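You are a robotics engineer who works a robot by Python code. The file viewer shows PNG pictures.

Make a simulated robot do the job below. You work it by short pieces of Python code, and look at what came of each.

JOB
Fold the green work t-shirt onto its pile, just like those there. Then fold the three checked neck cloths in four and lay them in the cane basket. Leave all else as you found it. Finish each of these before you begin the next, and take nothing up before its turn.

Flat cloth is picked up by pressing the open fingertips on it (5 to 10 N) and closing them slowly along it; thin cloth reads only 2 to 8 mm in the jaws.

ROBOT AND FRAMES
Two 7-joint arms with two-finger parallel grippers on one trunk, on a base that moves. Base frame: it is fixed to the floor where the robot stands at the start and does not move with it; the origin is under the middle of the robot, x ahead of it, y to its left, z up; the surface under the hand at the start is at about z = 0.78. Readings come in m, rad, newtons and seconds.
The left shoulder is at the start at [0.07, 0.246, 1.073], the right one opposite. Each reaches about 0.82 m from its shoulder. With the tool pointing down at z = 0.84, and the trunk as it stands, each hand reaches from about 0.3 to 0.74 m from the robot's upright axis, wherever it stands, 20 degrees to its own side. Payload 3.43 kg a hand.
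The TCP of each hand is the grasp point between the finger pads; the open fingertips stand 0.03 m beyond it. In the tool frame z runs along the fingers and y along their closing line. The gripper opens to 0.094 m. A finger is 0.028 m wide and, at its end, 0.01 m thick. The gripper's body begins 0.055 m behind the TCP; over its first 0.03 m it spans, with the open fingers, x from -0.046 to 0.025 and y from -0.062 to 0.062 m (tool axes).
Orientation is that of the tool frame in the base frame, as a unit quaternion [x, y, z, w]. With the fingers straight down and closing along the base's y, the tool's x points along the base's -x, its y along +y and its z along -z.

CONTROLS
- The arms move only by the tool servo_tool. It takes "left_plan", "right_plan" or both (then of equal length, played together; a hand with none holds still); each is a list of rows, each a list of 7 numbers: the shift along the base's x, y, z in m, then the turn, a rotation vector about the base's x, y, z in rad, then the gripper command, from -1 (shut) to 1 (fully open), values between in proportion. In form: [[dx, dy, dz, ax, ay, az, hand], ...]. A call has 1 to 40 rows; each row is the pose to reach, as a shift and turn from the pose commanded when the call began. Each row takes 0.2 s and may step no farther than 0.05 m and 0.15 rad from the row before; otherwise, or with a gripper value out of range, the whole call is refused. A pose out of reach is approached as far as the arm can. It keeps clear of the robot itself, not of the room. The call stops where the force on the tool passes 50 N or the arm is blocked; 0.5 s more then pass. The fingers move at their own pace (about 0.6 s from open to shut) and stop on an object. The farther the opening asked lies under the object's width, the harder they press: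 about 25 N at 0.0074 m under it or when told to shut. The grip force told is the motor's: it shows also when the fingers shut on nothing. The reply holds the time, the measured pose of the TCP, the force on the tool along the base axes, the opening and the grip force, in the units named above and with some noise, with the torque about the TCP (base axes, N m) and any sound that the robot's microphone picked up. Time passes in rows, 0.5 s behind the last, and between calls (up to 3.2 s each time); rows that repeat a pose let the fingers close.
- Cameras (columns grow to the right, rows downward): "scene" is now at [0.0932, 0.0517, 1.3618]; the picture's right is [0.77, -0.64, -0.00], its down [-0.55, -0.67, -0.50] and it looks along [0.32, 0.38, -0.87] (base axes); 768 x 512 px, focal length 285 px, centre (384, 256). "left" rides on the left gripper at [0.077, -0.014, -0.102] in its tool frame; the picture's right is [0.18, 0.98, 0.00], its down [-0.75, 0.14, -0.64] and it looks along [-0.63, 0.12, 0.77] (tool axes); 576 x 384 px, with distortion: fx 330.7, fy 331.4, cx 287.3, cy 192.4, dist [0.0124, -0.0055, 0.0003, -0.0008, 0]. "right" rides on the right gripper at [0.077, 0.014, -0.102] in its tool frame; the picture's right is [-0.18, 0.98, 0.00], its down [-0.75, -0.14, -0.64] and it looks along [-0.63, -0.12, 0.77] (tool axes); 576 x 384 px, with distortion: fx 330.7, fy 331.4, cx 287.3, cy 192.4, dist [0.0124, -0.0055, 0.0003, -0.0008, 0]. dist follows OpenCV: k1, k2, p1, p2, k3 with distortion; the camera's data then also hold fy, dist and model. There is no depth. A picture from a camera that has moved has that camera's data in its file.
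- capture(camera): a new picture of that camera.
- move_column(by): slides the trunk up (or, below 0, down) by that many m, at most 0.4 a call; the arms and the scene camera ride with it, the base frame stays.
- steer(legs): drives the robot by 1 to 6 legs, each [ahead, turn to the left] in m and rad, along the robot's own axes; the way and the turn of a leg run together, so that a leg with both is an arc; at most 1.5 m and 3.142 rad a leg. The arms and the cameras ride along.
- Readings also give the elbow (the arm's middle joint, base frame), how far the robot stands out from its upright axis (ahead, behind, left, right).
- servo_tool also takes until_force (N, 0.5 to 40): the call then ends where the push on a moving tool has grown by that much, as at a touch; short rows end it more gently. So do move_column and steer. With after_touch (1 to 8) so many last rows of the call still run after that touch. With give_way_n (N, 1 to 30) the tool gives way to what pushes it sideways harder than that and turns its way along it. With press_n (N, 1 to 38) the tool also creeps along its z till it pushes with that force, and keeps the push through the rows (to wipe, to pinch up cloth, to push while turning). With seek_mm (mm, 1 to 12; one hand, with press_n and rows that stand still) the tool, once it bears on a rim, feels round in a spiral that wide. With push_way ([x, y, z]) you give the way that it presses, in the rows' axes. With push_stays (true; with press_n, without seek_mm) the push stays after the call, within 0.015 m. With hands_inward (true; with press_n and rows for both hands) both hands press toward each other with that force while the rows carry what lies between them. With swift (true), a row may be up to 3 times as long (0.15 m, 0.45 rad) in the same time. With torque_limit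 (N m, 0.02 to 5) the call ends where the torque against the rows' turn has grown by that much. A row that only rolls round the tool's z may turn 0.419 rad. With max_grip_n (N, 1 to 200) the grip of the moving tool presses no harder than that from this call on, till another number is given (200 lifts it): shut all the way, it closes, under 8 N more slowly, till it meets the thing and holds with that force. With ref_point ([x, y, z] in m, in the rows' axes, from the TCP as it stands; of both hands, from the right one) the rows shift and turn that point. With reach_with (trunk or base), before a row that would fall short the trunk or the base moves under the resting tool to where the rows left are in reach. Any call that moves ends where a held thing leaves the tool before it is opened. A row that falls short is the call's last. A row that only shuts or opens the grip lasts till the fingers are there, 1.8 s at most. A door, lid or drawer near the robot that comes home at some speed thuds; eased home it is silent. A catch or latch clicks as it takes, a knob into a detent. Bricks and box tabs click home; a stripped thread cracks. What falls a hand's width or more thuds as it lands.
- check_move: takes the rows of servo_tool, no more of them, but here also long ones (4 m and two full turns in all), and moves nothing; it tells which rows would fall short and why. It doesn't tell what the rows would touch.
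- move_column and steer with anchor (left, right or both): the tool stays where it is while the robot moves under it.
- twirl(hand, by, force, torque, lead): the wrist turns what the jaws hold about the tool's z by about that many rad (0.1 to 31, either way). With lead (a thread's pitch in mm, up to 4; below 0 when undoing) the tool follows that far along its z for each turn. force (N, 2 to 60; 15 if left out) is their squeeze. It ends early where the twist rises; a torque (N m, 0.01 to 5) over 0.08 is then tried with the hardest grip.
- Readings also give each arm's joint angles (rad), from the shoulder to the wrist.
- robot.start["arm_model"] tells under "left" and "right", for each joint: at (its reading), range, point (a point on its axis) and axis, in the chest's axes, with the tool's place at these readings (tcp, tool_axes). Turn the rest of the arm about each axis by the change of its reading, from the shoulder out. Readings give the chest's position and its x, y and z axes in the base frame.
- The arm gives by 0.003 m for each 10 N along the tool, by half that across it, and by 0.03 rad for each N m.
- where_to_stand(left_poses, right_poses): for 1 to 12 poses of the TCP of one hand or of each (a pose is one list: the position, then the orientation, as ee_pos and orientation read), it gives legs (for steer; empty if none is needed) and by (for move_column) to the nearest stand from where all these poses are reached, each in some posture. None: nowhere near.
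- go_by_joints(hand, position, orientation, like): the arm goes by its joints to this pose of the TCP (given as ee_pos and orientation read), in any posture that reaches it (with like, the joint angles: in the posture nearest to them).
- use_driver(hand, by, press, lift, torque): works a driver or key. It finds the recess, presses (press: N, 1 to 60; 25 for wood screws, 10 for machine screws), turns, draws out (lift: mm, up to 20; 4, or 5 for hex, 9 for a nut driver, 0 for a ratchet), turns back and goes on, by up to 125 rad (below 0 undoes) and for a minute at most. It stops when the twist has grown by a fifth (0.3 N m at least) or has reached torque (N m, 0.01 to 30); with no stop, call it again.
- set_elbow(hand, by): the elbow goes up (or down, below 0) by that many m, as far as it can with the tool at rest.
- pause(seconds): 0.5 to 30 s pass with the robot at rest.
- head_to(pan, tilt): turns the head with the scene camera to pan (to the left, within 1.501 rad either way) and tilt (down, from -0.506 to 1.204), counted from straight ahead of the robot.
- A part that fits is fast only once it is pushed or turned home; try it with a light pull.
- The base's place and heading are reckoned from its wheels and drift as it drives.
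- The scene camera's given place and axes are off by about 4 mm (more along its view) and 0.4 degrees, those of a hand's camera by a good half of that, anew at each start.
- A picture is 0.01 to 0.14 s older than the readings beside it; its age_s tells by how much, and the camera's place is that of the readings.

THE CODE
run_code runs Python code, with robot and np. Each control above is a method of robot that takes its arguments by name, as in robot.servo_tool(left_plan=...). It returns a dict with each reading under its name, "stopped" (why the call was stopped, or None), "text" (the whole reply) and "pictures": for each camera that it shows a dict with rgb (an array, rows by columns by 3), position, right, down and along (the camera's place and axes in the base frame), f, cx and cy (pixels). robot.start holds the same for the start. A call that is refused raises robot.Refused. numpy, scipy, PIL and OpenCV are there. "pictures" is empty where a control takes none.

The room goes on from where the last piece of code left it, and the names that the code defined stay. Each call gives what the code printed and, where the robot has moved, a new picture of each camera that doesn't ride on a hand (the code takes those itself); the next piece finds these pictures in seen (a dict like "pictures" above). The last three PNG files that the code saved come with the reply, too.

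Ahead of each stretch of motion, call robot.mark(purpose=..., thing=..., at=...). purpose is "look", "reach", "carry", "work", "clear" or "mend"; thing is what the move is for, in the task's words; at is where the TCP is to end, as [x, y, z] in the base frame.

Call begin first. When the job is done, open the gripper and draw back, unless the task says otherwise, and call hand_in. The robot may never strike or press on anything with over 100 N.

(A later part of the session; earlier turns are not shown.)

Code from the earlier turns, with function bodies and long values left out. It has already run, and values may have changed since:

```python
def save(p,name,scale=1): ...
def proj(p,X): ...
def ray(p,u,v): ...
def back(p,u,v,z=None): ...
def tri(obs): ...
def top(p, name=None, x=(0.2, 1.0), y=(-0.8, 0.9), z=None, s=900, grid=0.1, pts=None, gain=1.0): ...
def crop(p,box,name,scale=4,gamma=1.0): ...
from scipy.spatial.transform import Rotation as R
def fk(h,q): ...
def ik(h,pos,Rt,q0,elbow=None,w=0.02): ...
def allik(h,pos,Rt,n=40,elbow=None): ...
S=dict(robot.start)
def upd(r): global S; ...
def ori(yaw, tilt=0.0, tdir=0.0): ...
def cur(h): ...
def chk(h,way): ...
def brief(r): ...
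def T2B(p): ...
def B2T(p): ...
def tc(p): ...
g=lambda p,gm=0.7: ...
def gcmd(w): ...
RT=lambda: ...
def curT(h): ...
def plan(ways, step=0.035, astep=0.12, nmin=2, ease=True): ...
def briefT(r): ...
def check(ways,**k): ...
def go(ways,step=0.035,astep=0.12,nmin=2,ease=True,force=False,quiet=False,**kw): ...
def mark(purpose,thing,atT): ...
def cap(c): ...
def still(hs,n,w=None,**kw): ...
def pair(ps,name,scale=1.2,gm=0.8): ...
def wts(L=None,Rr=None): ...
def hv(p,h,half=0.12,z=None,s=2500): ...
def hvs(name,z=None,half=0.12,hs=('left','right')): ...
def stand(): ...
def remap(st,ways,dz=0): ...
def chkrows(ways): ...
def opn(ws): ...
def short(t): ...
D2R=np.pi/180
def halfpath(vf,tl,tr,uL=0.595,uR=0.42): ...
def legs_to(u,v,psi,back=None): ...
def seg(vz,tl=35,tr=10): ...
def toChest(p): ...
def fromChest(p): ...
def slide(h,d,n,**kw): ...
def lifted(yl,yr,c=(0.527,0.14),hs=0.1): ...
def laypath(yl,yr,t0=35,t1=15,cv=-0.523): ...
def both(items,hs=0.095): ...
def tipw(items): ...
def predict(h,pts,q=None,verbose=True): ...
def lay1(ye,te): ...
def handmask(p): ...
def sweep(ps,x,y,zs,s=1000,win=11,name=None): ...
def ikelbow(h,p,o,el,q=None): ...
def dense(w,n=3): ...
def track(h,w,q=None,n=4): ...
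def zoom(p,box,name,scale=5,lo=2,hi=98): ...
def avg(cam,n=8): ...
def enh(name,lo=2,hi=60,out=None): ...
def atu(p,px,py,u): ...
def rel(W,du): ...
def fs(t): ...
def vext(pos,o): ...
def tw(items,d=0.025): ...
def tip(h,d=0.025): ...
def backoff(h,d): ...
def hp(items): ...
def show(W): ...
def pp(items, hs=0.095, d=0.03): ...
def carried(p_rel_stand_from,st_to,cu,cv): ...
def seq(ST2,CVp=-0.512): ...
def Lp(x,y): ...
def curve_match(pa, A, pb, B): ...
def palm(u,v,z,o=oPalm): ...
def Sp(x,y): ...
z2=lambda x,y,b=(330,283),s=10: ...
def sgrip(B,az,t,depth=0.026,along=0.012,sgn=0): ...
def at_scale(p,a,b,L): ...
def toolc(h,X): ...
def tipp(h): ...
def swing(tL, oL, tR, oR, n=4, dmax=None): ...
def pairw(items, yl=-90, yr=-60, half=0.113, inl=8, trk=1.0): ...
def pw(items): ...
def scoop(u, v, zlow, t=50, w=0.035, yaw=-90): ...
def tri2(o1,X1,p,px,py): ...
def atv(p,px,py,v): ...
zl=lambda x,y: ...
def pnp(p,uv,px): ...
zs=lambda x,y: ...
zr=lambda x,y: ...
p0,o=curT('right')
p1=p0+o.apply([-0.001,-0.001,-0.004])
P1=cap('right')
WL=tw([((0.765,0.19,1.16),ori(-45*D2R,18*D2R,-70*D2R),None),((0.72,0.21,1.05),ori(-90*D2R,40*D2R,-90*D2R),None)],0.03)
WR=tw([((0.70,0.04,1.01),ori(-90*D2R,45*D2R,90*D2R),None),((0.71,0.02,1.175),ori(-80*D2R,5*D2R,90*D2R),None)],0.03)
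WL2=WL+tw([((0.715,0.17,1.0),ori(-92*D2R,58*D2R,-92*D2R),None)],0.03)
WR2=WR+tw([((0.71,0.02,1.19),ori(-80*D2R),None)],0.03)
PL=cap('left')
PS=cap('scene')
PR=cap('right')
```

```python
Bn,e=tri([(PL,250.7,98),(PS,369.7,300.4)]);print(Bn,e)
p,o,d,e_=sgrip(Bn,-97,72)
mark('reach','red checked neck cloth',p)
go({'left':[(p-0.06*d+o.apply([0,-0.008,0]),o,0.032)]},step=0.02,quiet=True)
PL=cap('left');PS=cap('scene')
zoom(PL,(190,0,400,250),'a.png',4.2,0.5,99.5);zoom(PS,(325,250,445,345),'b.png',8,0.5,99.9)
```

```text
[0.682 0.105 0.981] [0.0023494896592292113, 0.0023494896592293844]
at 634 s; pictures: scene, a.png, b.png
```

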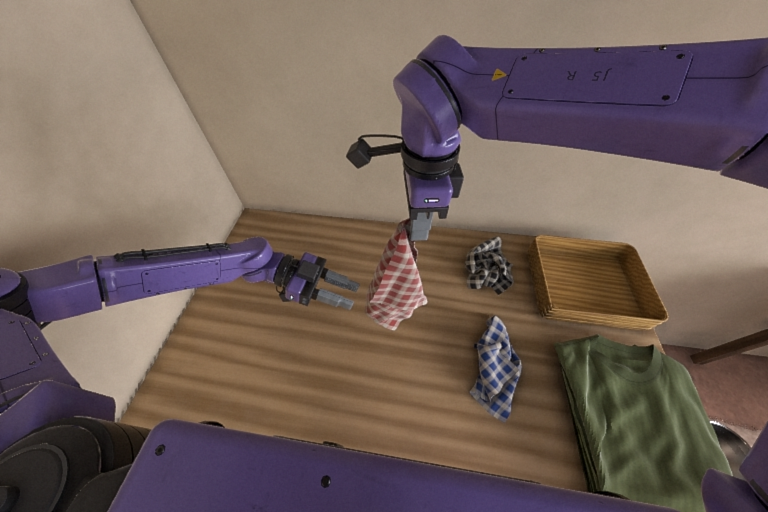

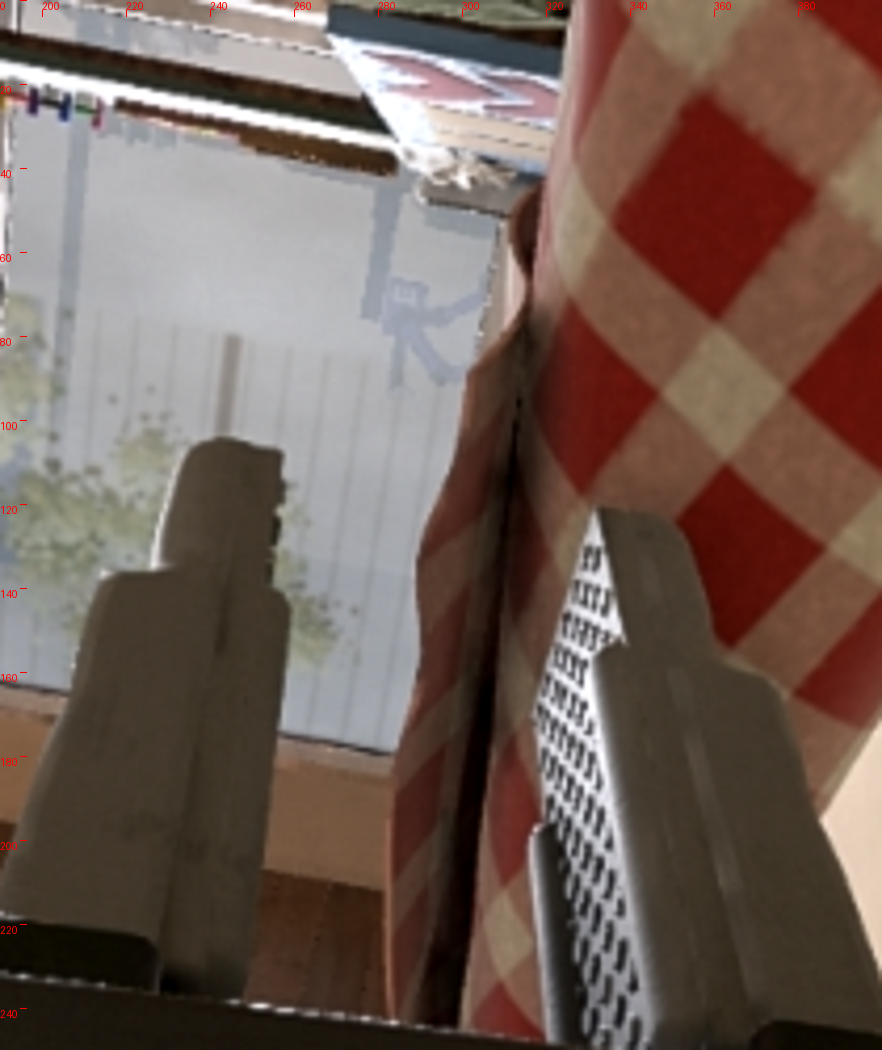

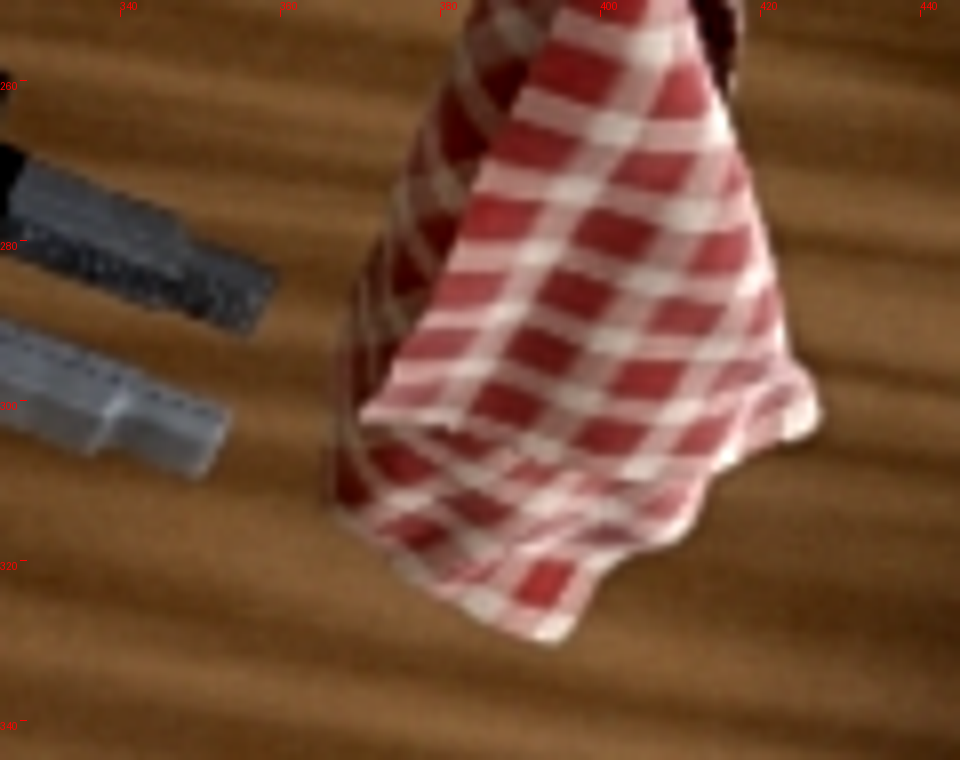

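```python
Bn,e=tri([(PL,190+470/4.2,375/4.2),(PS,325+358/8,250+418/8)]);Bn=atv(PL,190+470/4.2,375/4.2,Bn[1]+0.002);print(Bn,e)
p0,o=curT('left');tc_=toolc('left',Bn);print(tc_)
dlt=np.array([tc_[0]-0.012,tc_[1]+0.002-0.015,tc_[2]-0.004])
p2=p0+o.apply(dlt);p1=p2-o.apply([0,0,0.04])
go({'left':[(p1,o,0.03),(p2,o,0.03)]},step=0.014,quiet=True)
P1=cap('left');PS=cap('scene')
crop(P1,(150,0,450,260),'a.png',3.5);zoom(PS,(325,250,445,345),'b.png',8,0.5,99.9)
```

```text
[0.68  0.106 0.983] [0.002597892864886429, 0.0025978928648866385]
[0.011 0.005 0.062]
at 636 s; pictures: scene, a.png, b.png
```

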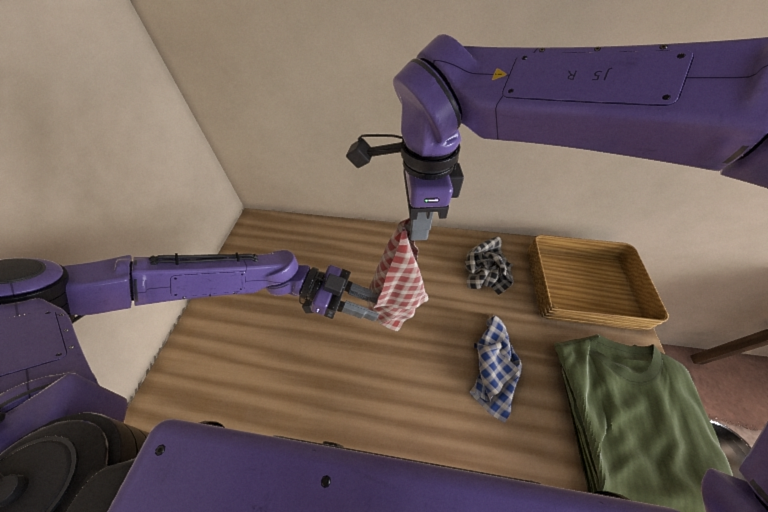

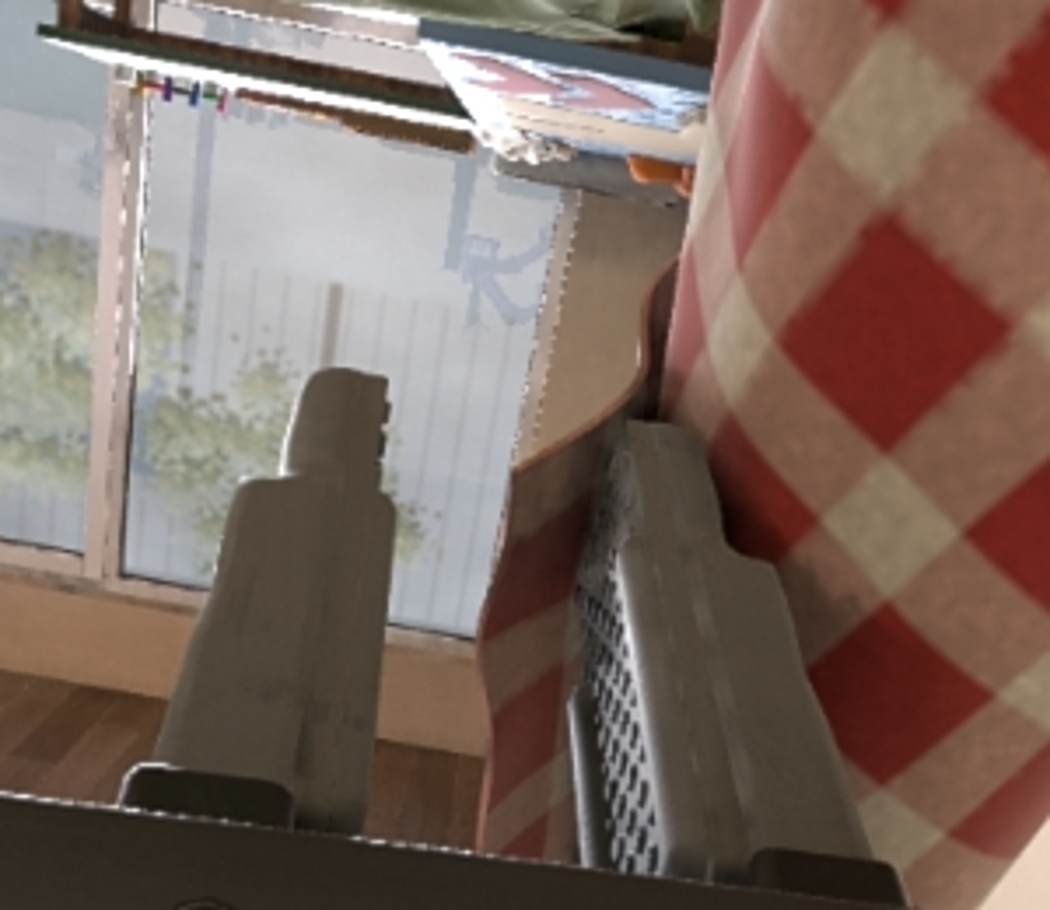

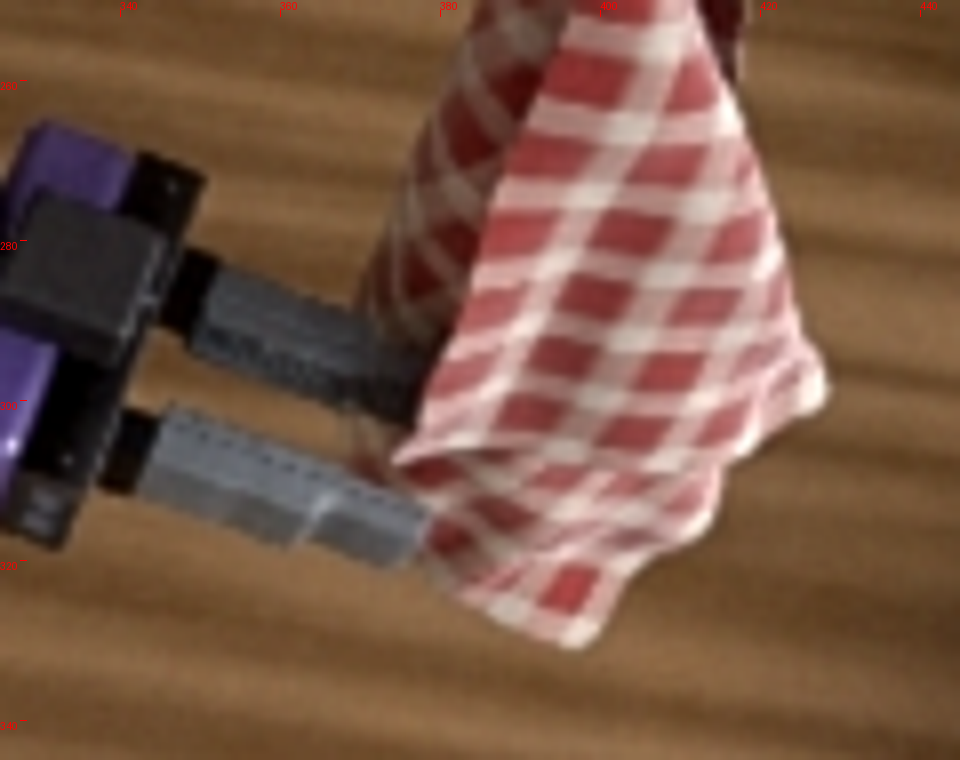

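```python
p0,o=curT('left');p1=p0+o.apply([0,0.005,0.004]);p2=p0+o.apply([-0.001,0.005,0.014])
go({'left':[(p1,o,0.03),(p2,o,0.026),(p2,o,0.0),(p2,o,0.0)]},nmin=8,step=0.006,ease=False,quiet=True);print(S['left_grip_width'],S['left_grasp_force'])
P1=cap('left');PS=cap('scene')
crop(P1,(150,0,450,260),'a.png',3.5);zoom(PS,(325,250,445,345),'b.png',8,0.5,99.9)
```

```text
0.0019 12.7
at 640 s; pictures: scene, a.png, b.png
```

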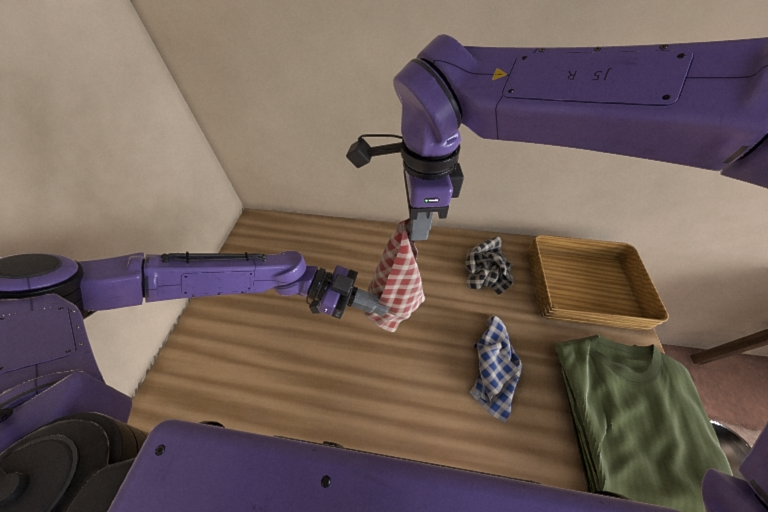

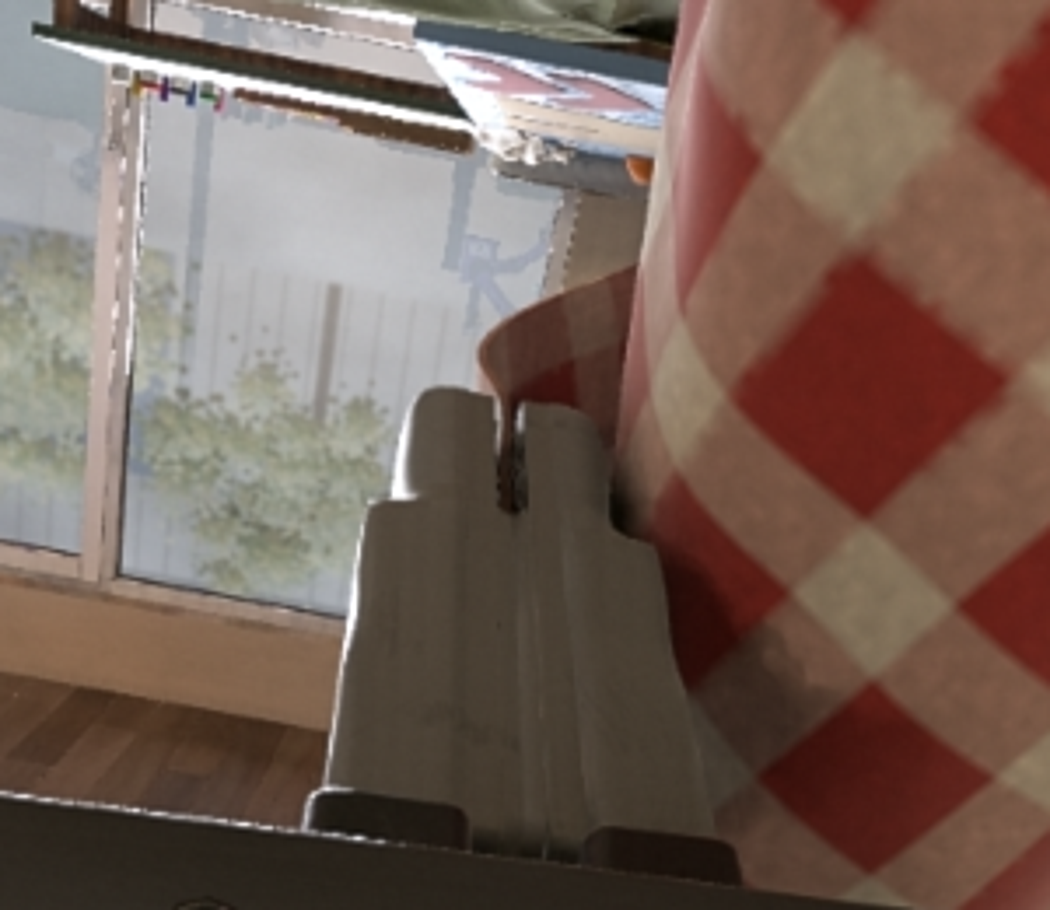

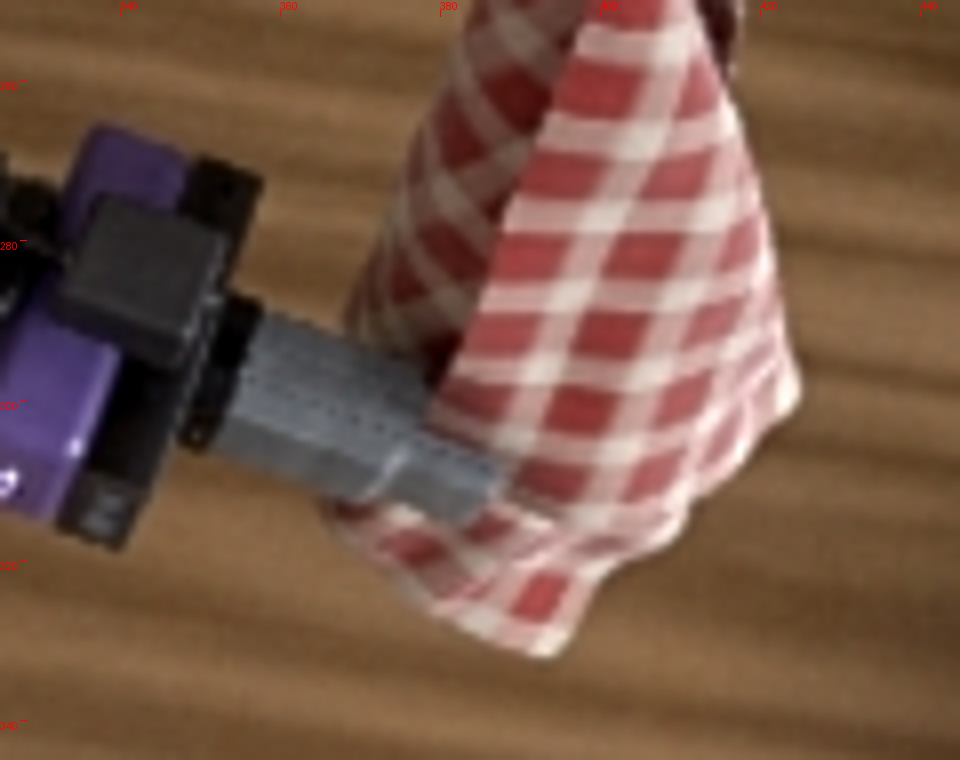

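```python
def pw(items):
    # (uL,vL,uR,vR,z,tilt,inL,inR[,w]); tilt>0: fingers point away from the robot; in>0: towards the other hand
    WL=[];WR=[]
    for it in items:
        uL,vL,uR,vR,z,t,iL,iR=it[:8];w=it[8] if len(it)>8 else None
        Ry=R.from_rotvec([0,-t*D2R,0])
        WL+=tw([((uL,vL,z),Ry*ori(-90*D2R,iL*D2R,-90*D2R),w)],0.03)
        WR+=tw([((uR,vR,z),Ry*ori(-90*D2R,iR*D2R,90*D2R),w)],0.03)
    return {'left':WL,'right':WR}
print(np.linalg.norm(tipp('left')-tipp('right')))
W=swing((0.64,0.19,1.10),ori(-90*D2R,8*D2R,-90*D2R),(0.64,-0.068,1.10),ori(-90*D2R,-12*D2R,90*D2R))
print(check(W))
for h in W:track(h,[curT(h)]+[(w[0],w[1]) for w in W[h]])
mark('work','red checked neck cloth',W['left'][-1][0])
go(W,step=0.022,astep=0.09)
PS=cap('scene');PL=cap('left');PR=cap('right')
zoom(PS,(290,240,520,420),'b.png',4.8,0.5,99.9);pair([PL,PR],'a.png',1.5,1.0)
```

```text
0.21632721105022776
12 rows: every row is in reach
[0.66 0.13 1.01] [ 1.87  1.14  0.8   2.15 -0.37 -0.66 -1.36] 0.0 el [0.5  0.52 1.28]
[0.65 0.16 1.04] [ 2.34  1.13  0.52  2.29 -0.66 -0.76 -0.88] 0.0 el [0.47 0.52 1.33]
[0.64 0.19 1.08] [ 2.66  0.99  0.42  2.35 -0.69 -0.94 -0.54] 0.0 el [0.46 0.5  1.39]
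[0.64 0.19 1.13] [ 2.83  0.76  0.49  2.35 -0.54 -1.15 -0.33] 0.0 el [0.45 0.46 1.46]
[ 0.7  -0.01  1.21] [ 2.42  0.32  1.1   1.77  1.82  1.66 -1.07] 0.0 el [ 0.54 -0.29  1.46]
[ 0.68 -0.04  1.2 ] [ 2.46  0.38  1.06  1.89  1.79  1.64 -0.99] 0.0 el [ 0.53 -0.31  1.46]
[ 0.66 -0.06  1.17] [ 2.46  0.4   1.02  2.01  1.76  1.6  -0.87] 0.0 el [ 0.53 -0.31  1.46]
[ 0.64 -0.06  1.13] [ 2.43  0.38  0.99  2.1   1.72  1.53 -0.7 ] 0.0 el [ 0.53 -0.31  1.46]
t 643.8 stopped None
  left [0.6401, 0.1941, 1.1292] yaw -90 z [0.0, -0.14, -0.99] F [0.5, -0.5, -0.3] w 0.0019 gf 12.7 q [2.76, 0.83, 0.55, 2.35, -0.61, -1.21, -0.26] el [0.46, 0.47, 1.44]
  right [0.64, -0.0624, 1.1291] yaw -90 z [-0.0, -0.21, -0.98] F [0.7, -0.2, 0.2] w 0.0063 gf 22.7 q [2.41, 0.39, 0.99, 2.11, 1.7, 1.54, -0.7] el [0.54, -0.31, 1.45]
  base [0.277, 0.027] -0.021 chestz 1.2579 out [0.42, 0.27, 0.53, 0.4]
  > left joints allow a turn about the tool's z of: [3.142, -3.491]
  > right joints allow a turn about the tool's z of: [4.189, -2.269]
at 644 s; pictures: scene, b.png, a.png
```

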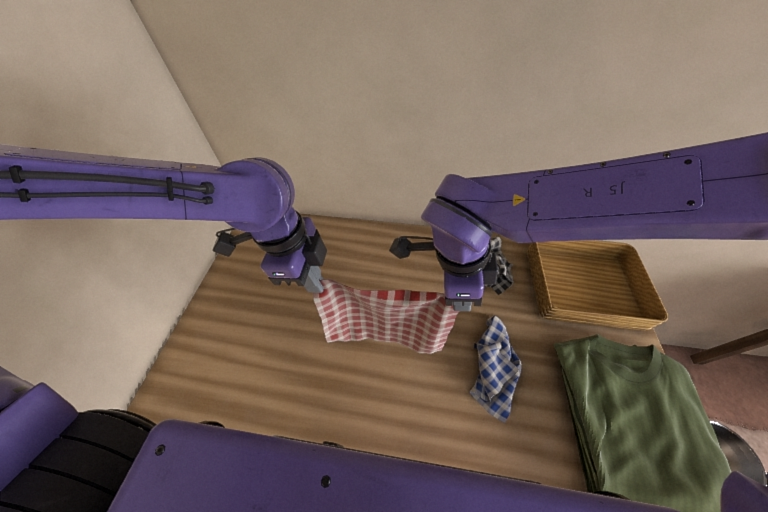

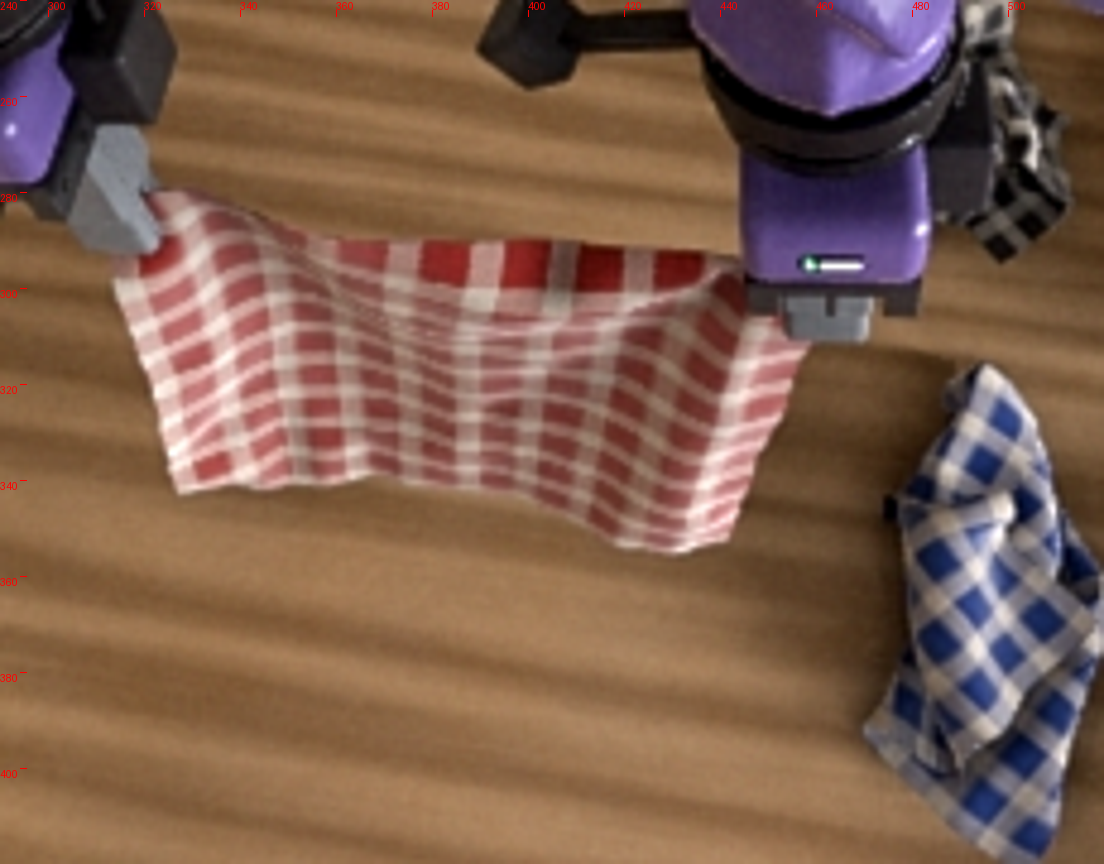

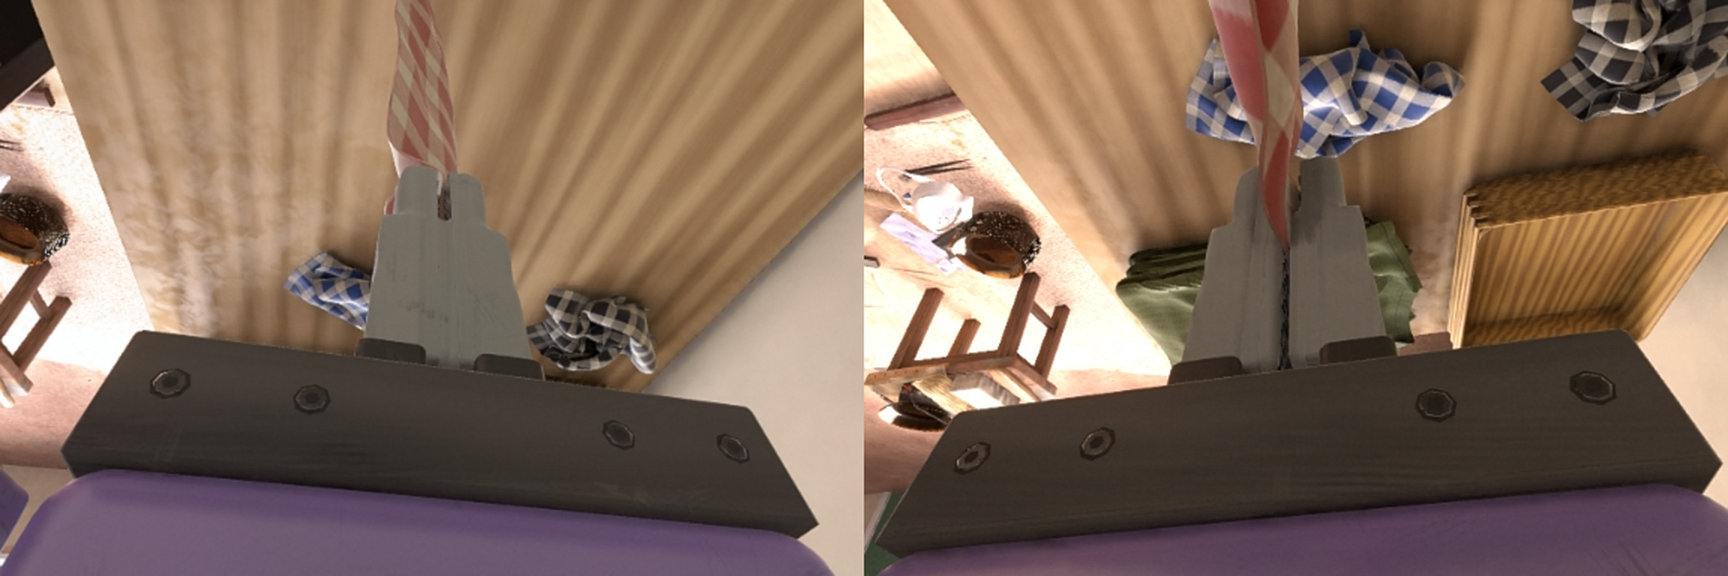

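```python
vl,vr=0.194,-0.071
P1_=[(0.622,vl,0.622,vr,1.07,0,8,-12),(0.68,vl,0.68,vr,1.033,0,8,-12),(0.75,vl,0.75,vr,0.982,0,8,-12),(0.855,vl,0.855,vr,0.905,0,8,-12)]
P2_=[(0.80,vl,0.80,vr,0.90,12,8,-12),(0.752,vl,0.752,vr,0.876,26,8,-12),(0.71,vl,0.71,vr,0.84,38,8,-12),(0.675,vl,0.675,vr,0.80,42,8,-12)]
W=pw(P1_+P2_);print(check(W))
for h in W:track(h,[curT(h)]+[(w[0],w[1]) for w in W[h]])
W=pw(P1_)
mark('work','red checked neck cloth',W['left'][-1][0])
go(W,step=0.018)
PS=avg('scene',4);PL=cap('left');PR=cap('right')
pair([PL,PR],'a.png',1.5,1.0)
top(PS,'c.png',x=(0.55,0.95),y=(-0.2,0.3),z=0.783,s=2200,grid=0.05)
```

```text
19 rows: every row is in reach
[0.62 0.2  1.1 ] [ 2.75  0.85  0.49  2.43 -0.73 -1.13 -0.22] 0.0 el [0.46 0.48 1.43]
[0.68 0.2  1.06] [ 2.51  0.76  0.53  2.22 -0.8  -1.04 -0.32] 0.0 el [0.51 0.46 1.42]
[0.75 0.2  1.01] [ 2.24  0.65  0.6   1.93 -0.81 -0.98 -0.46] 0.0 el [0.56 0.43 1.39]
[0.86 0.2  0.93] [ 1.83  0.46  0.73  1.36 -0.7  -1.02 -0.71] 0.0 el [0.62 0.38 1.31]
[0.79 0.2  0.93] [ 2.07  0.49  0.49  1.82 -1.23 -0.56 -0.36] 0.0 el [0.6  0.39 1.36]
[0.74 0.2  0.9 ] [ 1.92  0.72  0.57  2.12 -2.25 -0.77  0.48] 0.0 el [0.58 0.45 1.31]
[0.69 0.2  0.86] [ 1.61  0.83  0.64  2.21 -2.76 -1.11  0.86] 0.0 el [0.56 0.47 1.24]
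[0.66 0.2  0.82] [ 1.67  0.32  0.27  2.17 -2.84 -1.35  1.59] 0.0 el [0.63 0.35 1.26]
[ 0.62 -0.06  1.1 ] [ 2.38  0.38  0.98  2.18  1.67  1.46 -0.59] 0.0 el [ 0.54 -0.31  1.45]
[ 0.68 -0.06  1.06] [ 2.25  0.31  0.89  1.99  1.62  1.41 -0.67] 0.0 el [ 0.57 -0.29  1.42]
[ 0.75 -0.06  1.01] [ 2.07  0.22  0.83  1.7   1.59  1.36 -0.79] 0.0 el [ 0.6  -0.27  1.38]
[ 0.86 -0.06  0.93] [ 1.74  0.03  0.78  1.08  1.62  1.37 -1.1 ] 0.0 el [ 0.63 -0.21  1.28]
[ 0.79 -0.06  0.93] [ 1.9   0.12  0.74  1.59  1.36  1.12 -0.51] 0.0 el [ 0.62 -0.24  1.33]
[ 0.74 -0.06  0.9 ] [1.92 0.07 0.65 1.89 0.87 1.1  0.13] 0.0 el [ 0.62 -0.23  1.33]
[ 0.69 -0.06  0.86] [ 1.81 -0.09  0.56  1.98  0.46  1.33  0.54] 0.0 el [ 0.63 -0.18  1.3 ]
[ 0.66 -0.06  0.82] [ 1.67 -0.22  0.47  1.94  0.32  1.47  0.69] 0.0 el [ 0.62 -0.15  1.26]
t 650.2 stopped None
  left [0.8557, 0.1983, 0.9347] yaw -90 z [-0.01, -0.14, -0.99] F [-0.5, -0.7, 0.0] w 0.0019 gf 12.6 q [1.82, 0.47, 0.75, 1.35, -0.7, -1.03, -0.72] el [0.62, 0.38, 1.3]
  right [0.8545, -0.0648, 0.9344] yaw -90 z [-0.0, -0.21, -0.98] F [-0.1, 0.2, -0.1] w 0.0063 gf 23.0 q [1.74, 0.03, 0.78, 1.08, 1.62, 1.37, -1.1] el [0.63, -0.21, 1.28]
  base [0.277, 0.027] -0.021 chestz 1.257 out [0.64, 0.27, 0.44, 0.32]
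  > left joints allow a turn about the tool's z of: [2.443, -4.538]
  > right joints allow a turn about the tool's z of: [4.014, -1.92]
at 650 s; pictures: scene, a.png, c.png
```

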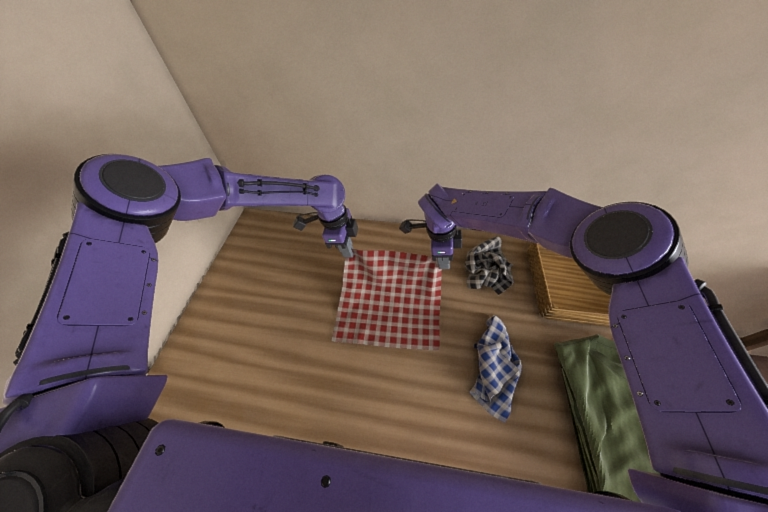

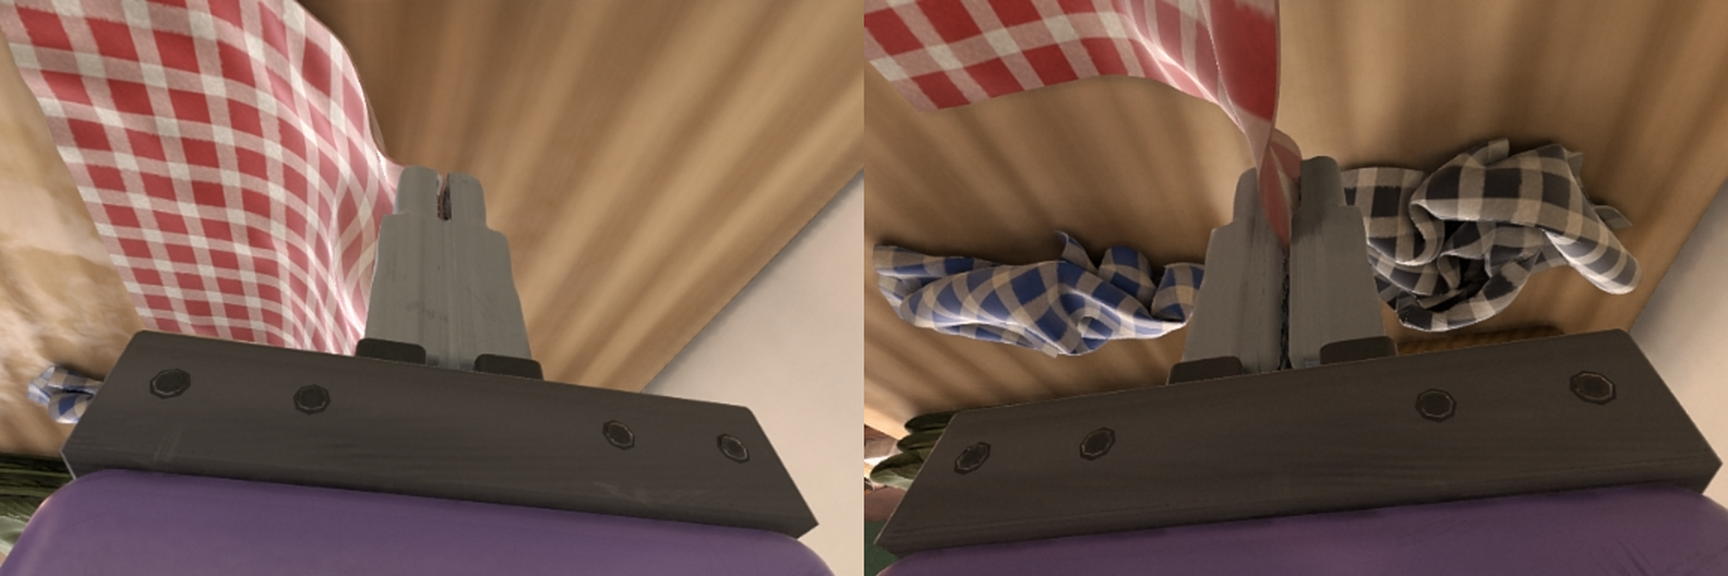

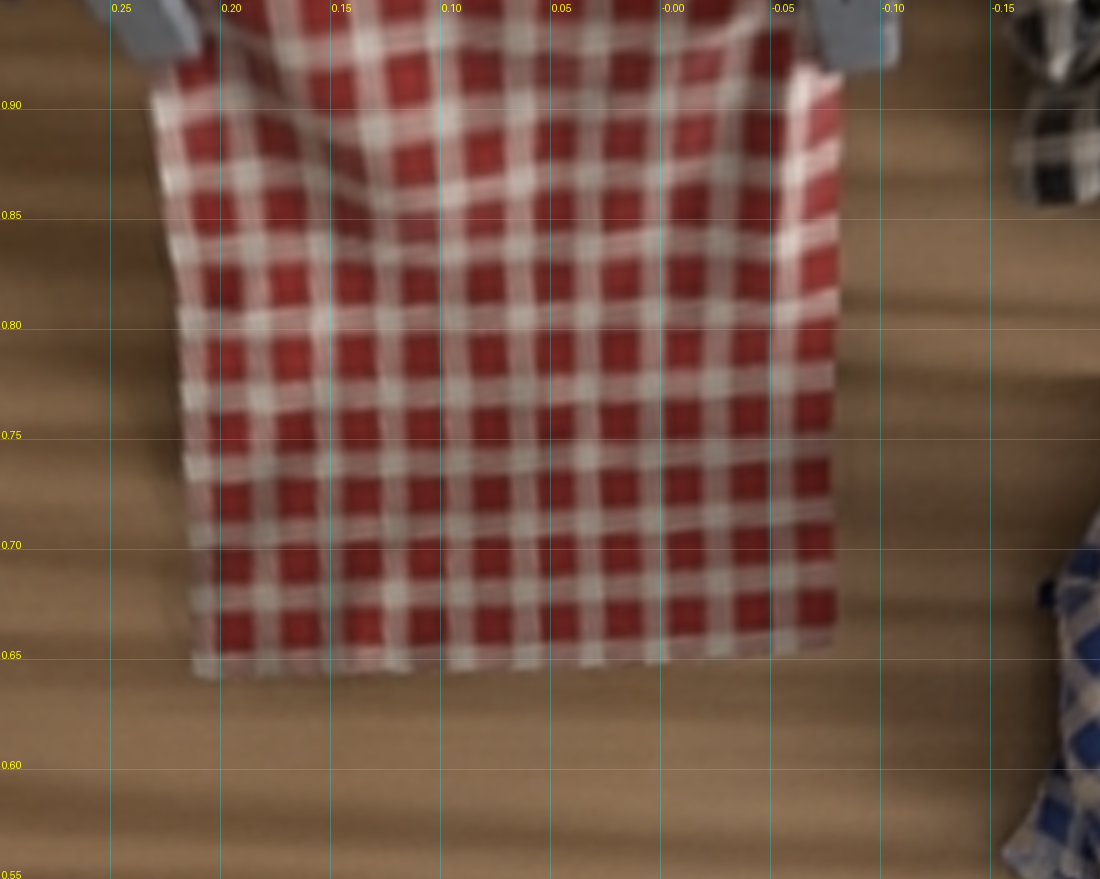

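```python
P2_=[(0.80,0.197,0.808,-0.070,0.898,10,8,-12),(0.752,0.2,0.764,-0.069,0.874,22,8,-12),(0.708,0.201,0.724,-0.068,0.838,32,8,-12),(0.683,0.201,0.699,-0.068,0.811,35,8,-12)]
W=pw(P2_);print(check(W))
mark('work','red checked neck cloth',W['left'][-1][0])
go(W,step=0.018,astep=0.08)
PS=avg('scene',4);PL=cap('left');PR=cap('right')
pair([PL,PR],'a.png',1.6,1.0)
top(PS,'c.png',x=(0.6,0.85),y=(-0.15,0.28),z=0.788,s=2700,grid=0.05)
```

```text
9 rows: every row is in reach
t 653.7 stopped None
  left [0.6657, 0.2051, 0.8355] yaw -94 z [0.57, -0.14, -0.81] F [1.1, -3.1, -0.1] w 0.0019 gf 11.8 q [1.59, 0.78, 0.56, 2.2, -2.81, -1.09, 0.96] el [0.57, 0.46, 1.23]
  right [0.682, -0.0614, 0.8355] yaw -97 z [0.56, -0.2, -0.8] F [1.3, 0.8, -1.7] w 0.0063 gf 22.5 q [1.77, -0.16, 0.51, 1.92, 0.52, 1.23, 0.6] el [0.63, -0.16, 1.28]
  base [0.277, 0.027] -0.021 chestz 1.2565 out [0.44, 0.27, 0.52, 0.31]
  > left joints allow a turn about the tool's z of: [4.887, -3.316]
  > right joints allow a turn about the tool's z of: [4.363, -0.698]
at 654 s; pictures: scene, a.png, c.png
```

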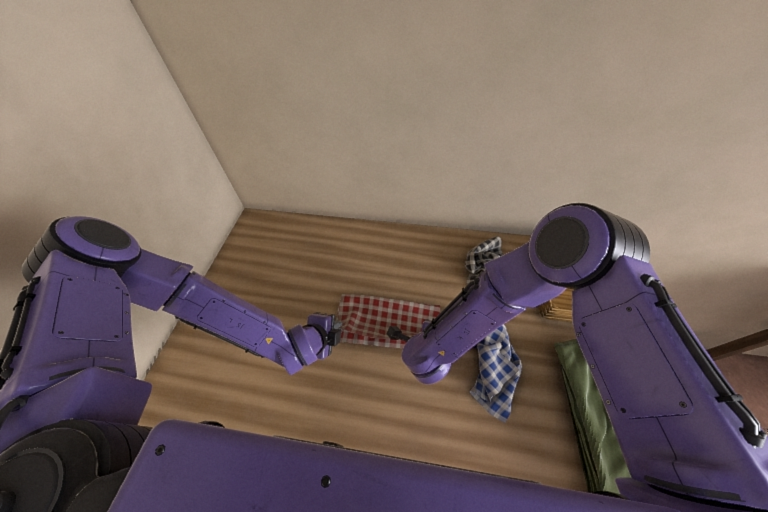

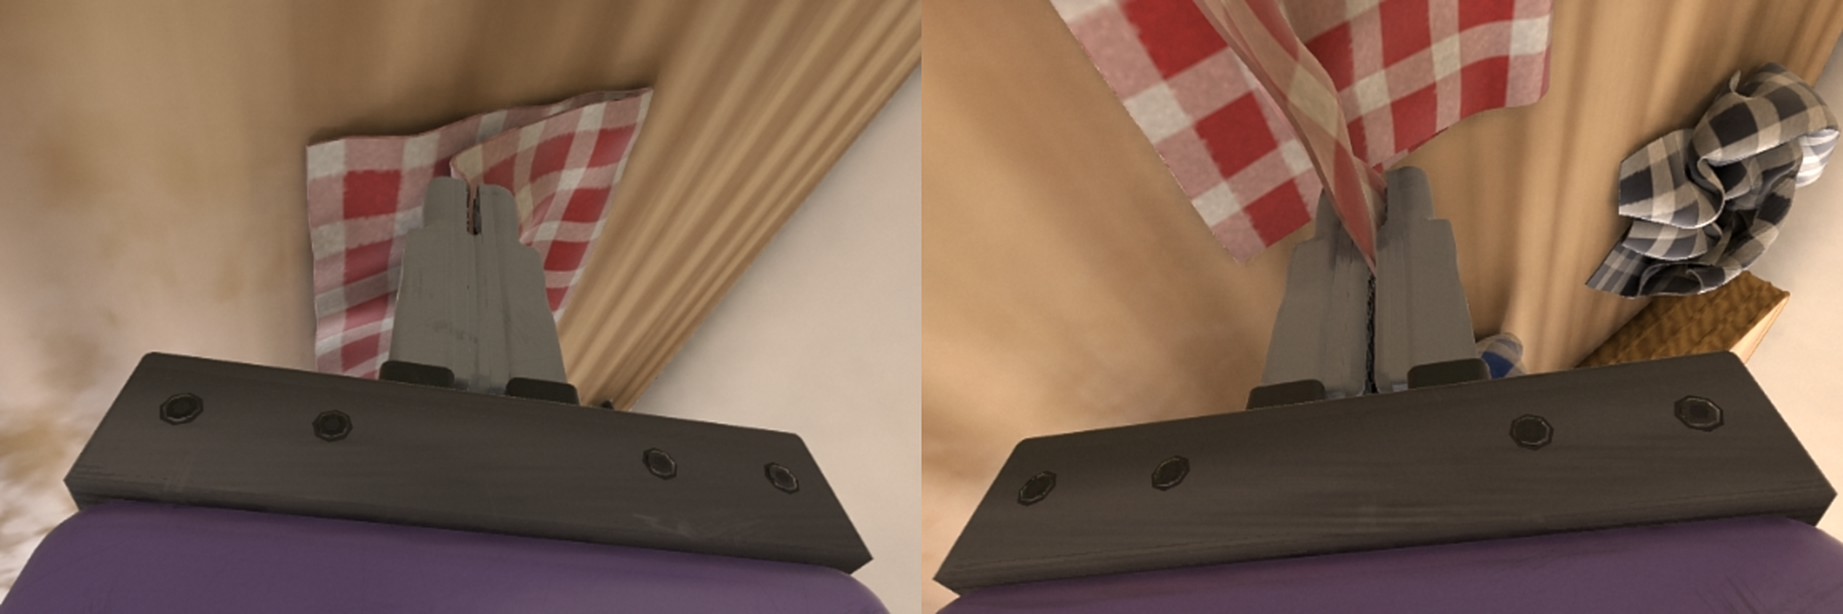

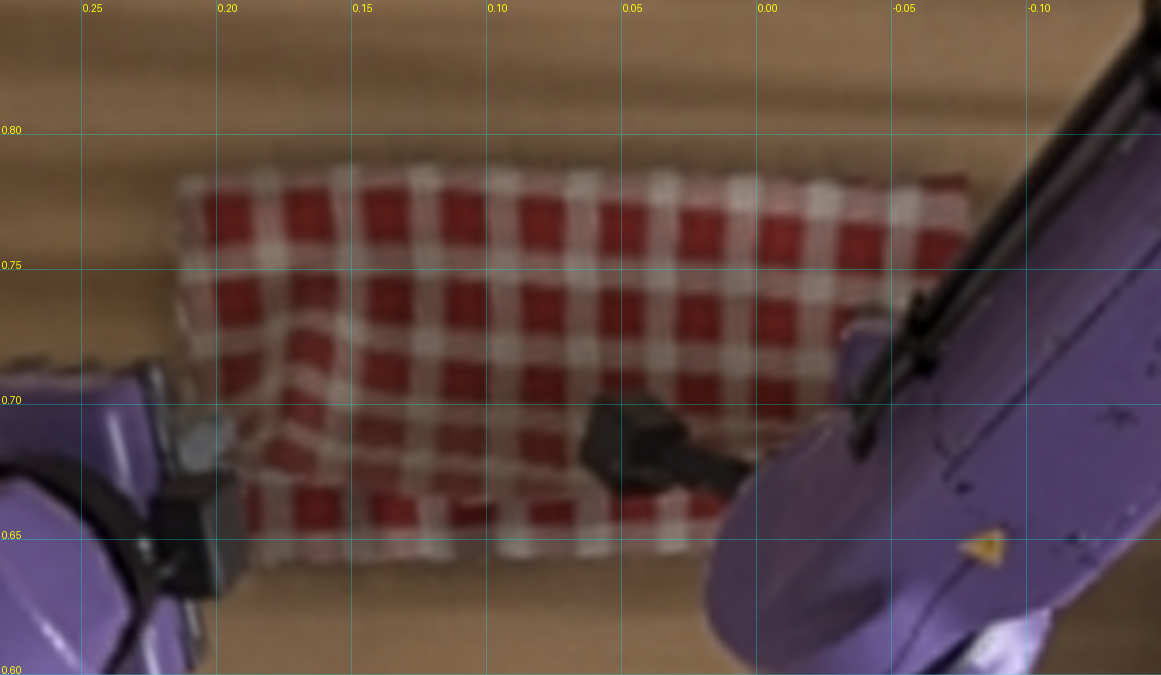

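```python
PR=avg('right',4);PL=avg('left',4)
zoom(PR,(120,0,420,200),'a.png',3.9,0.5,99.5)
top(PR,'b.png',x=(0.63,0.82),y=(-0.11,0.0),z=0.787,s=5000,grid=0.02)
top(PL,'c.png',x=(0.62,0.82),y=(0.1,0.24),z=0.787,s=5000,grid=0.02)
```

```text
at 654 s; pictures: a.png, b.png, c.png
```

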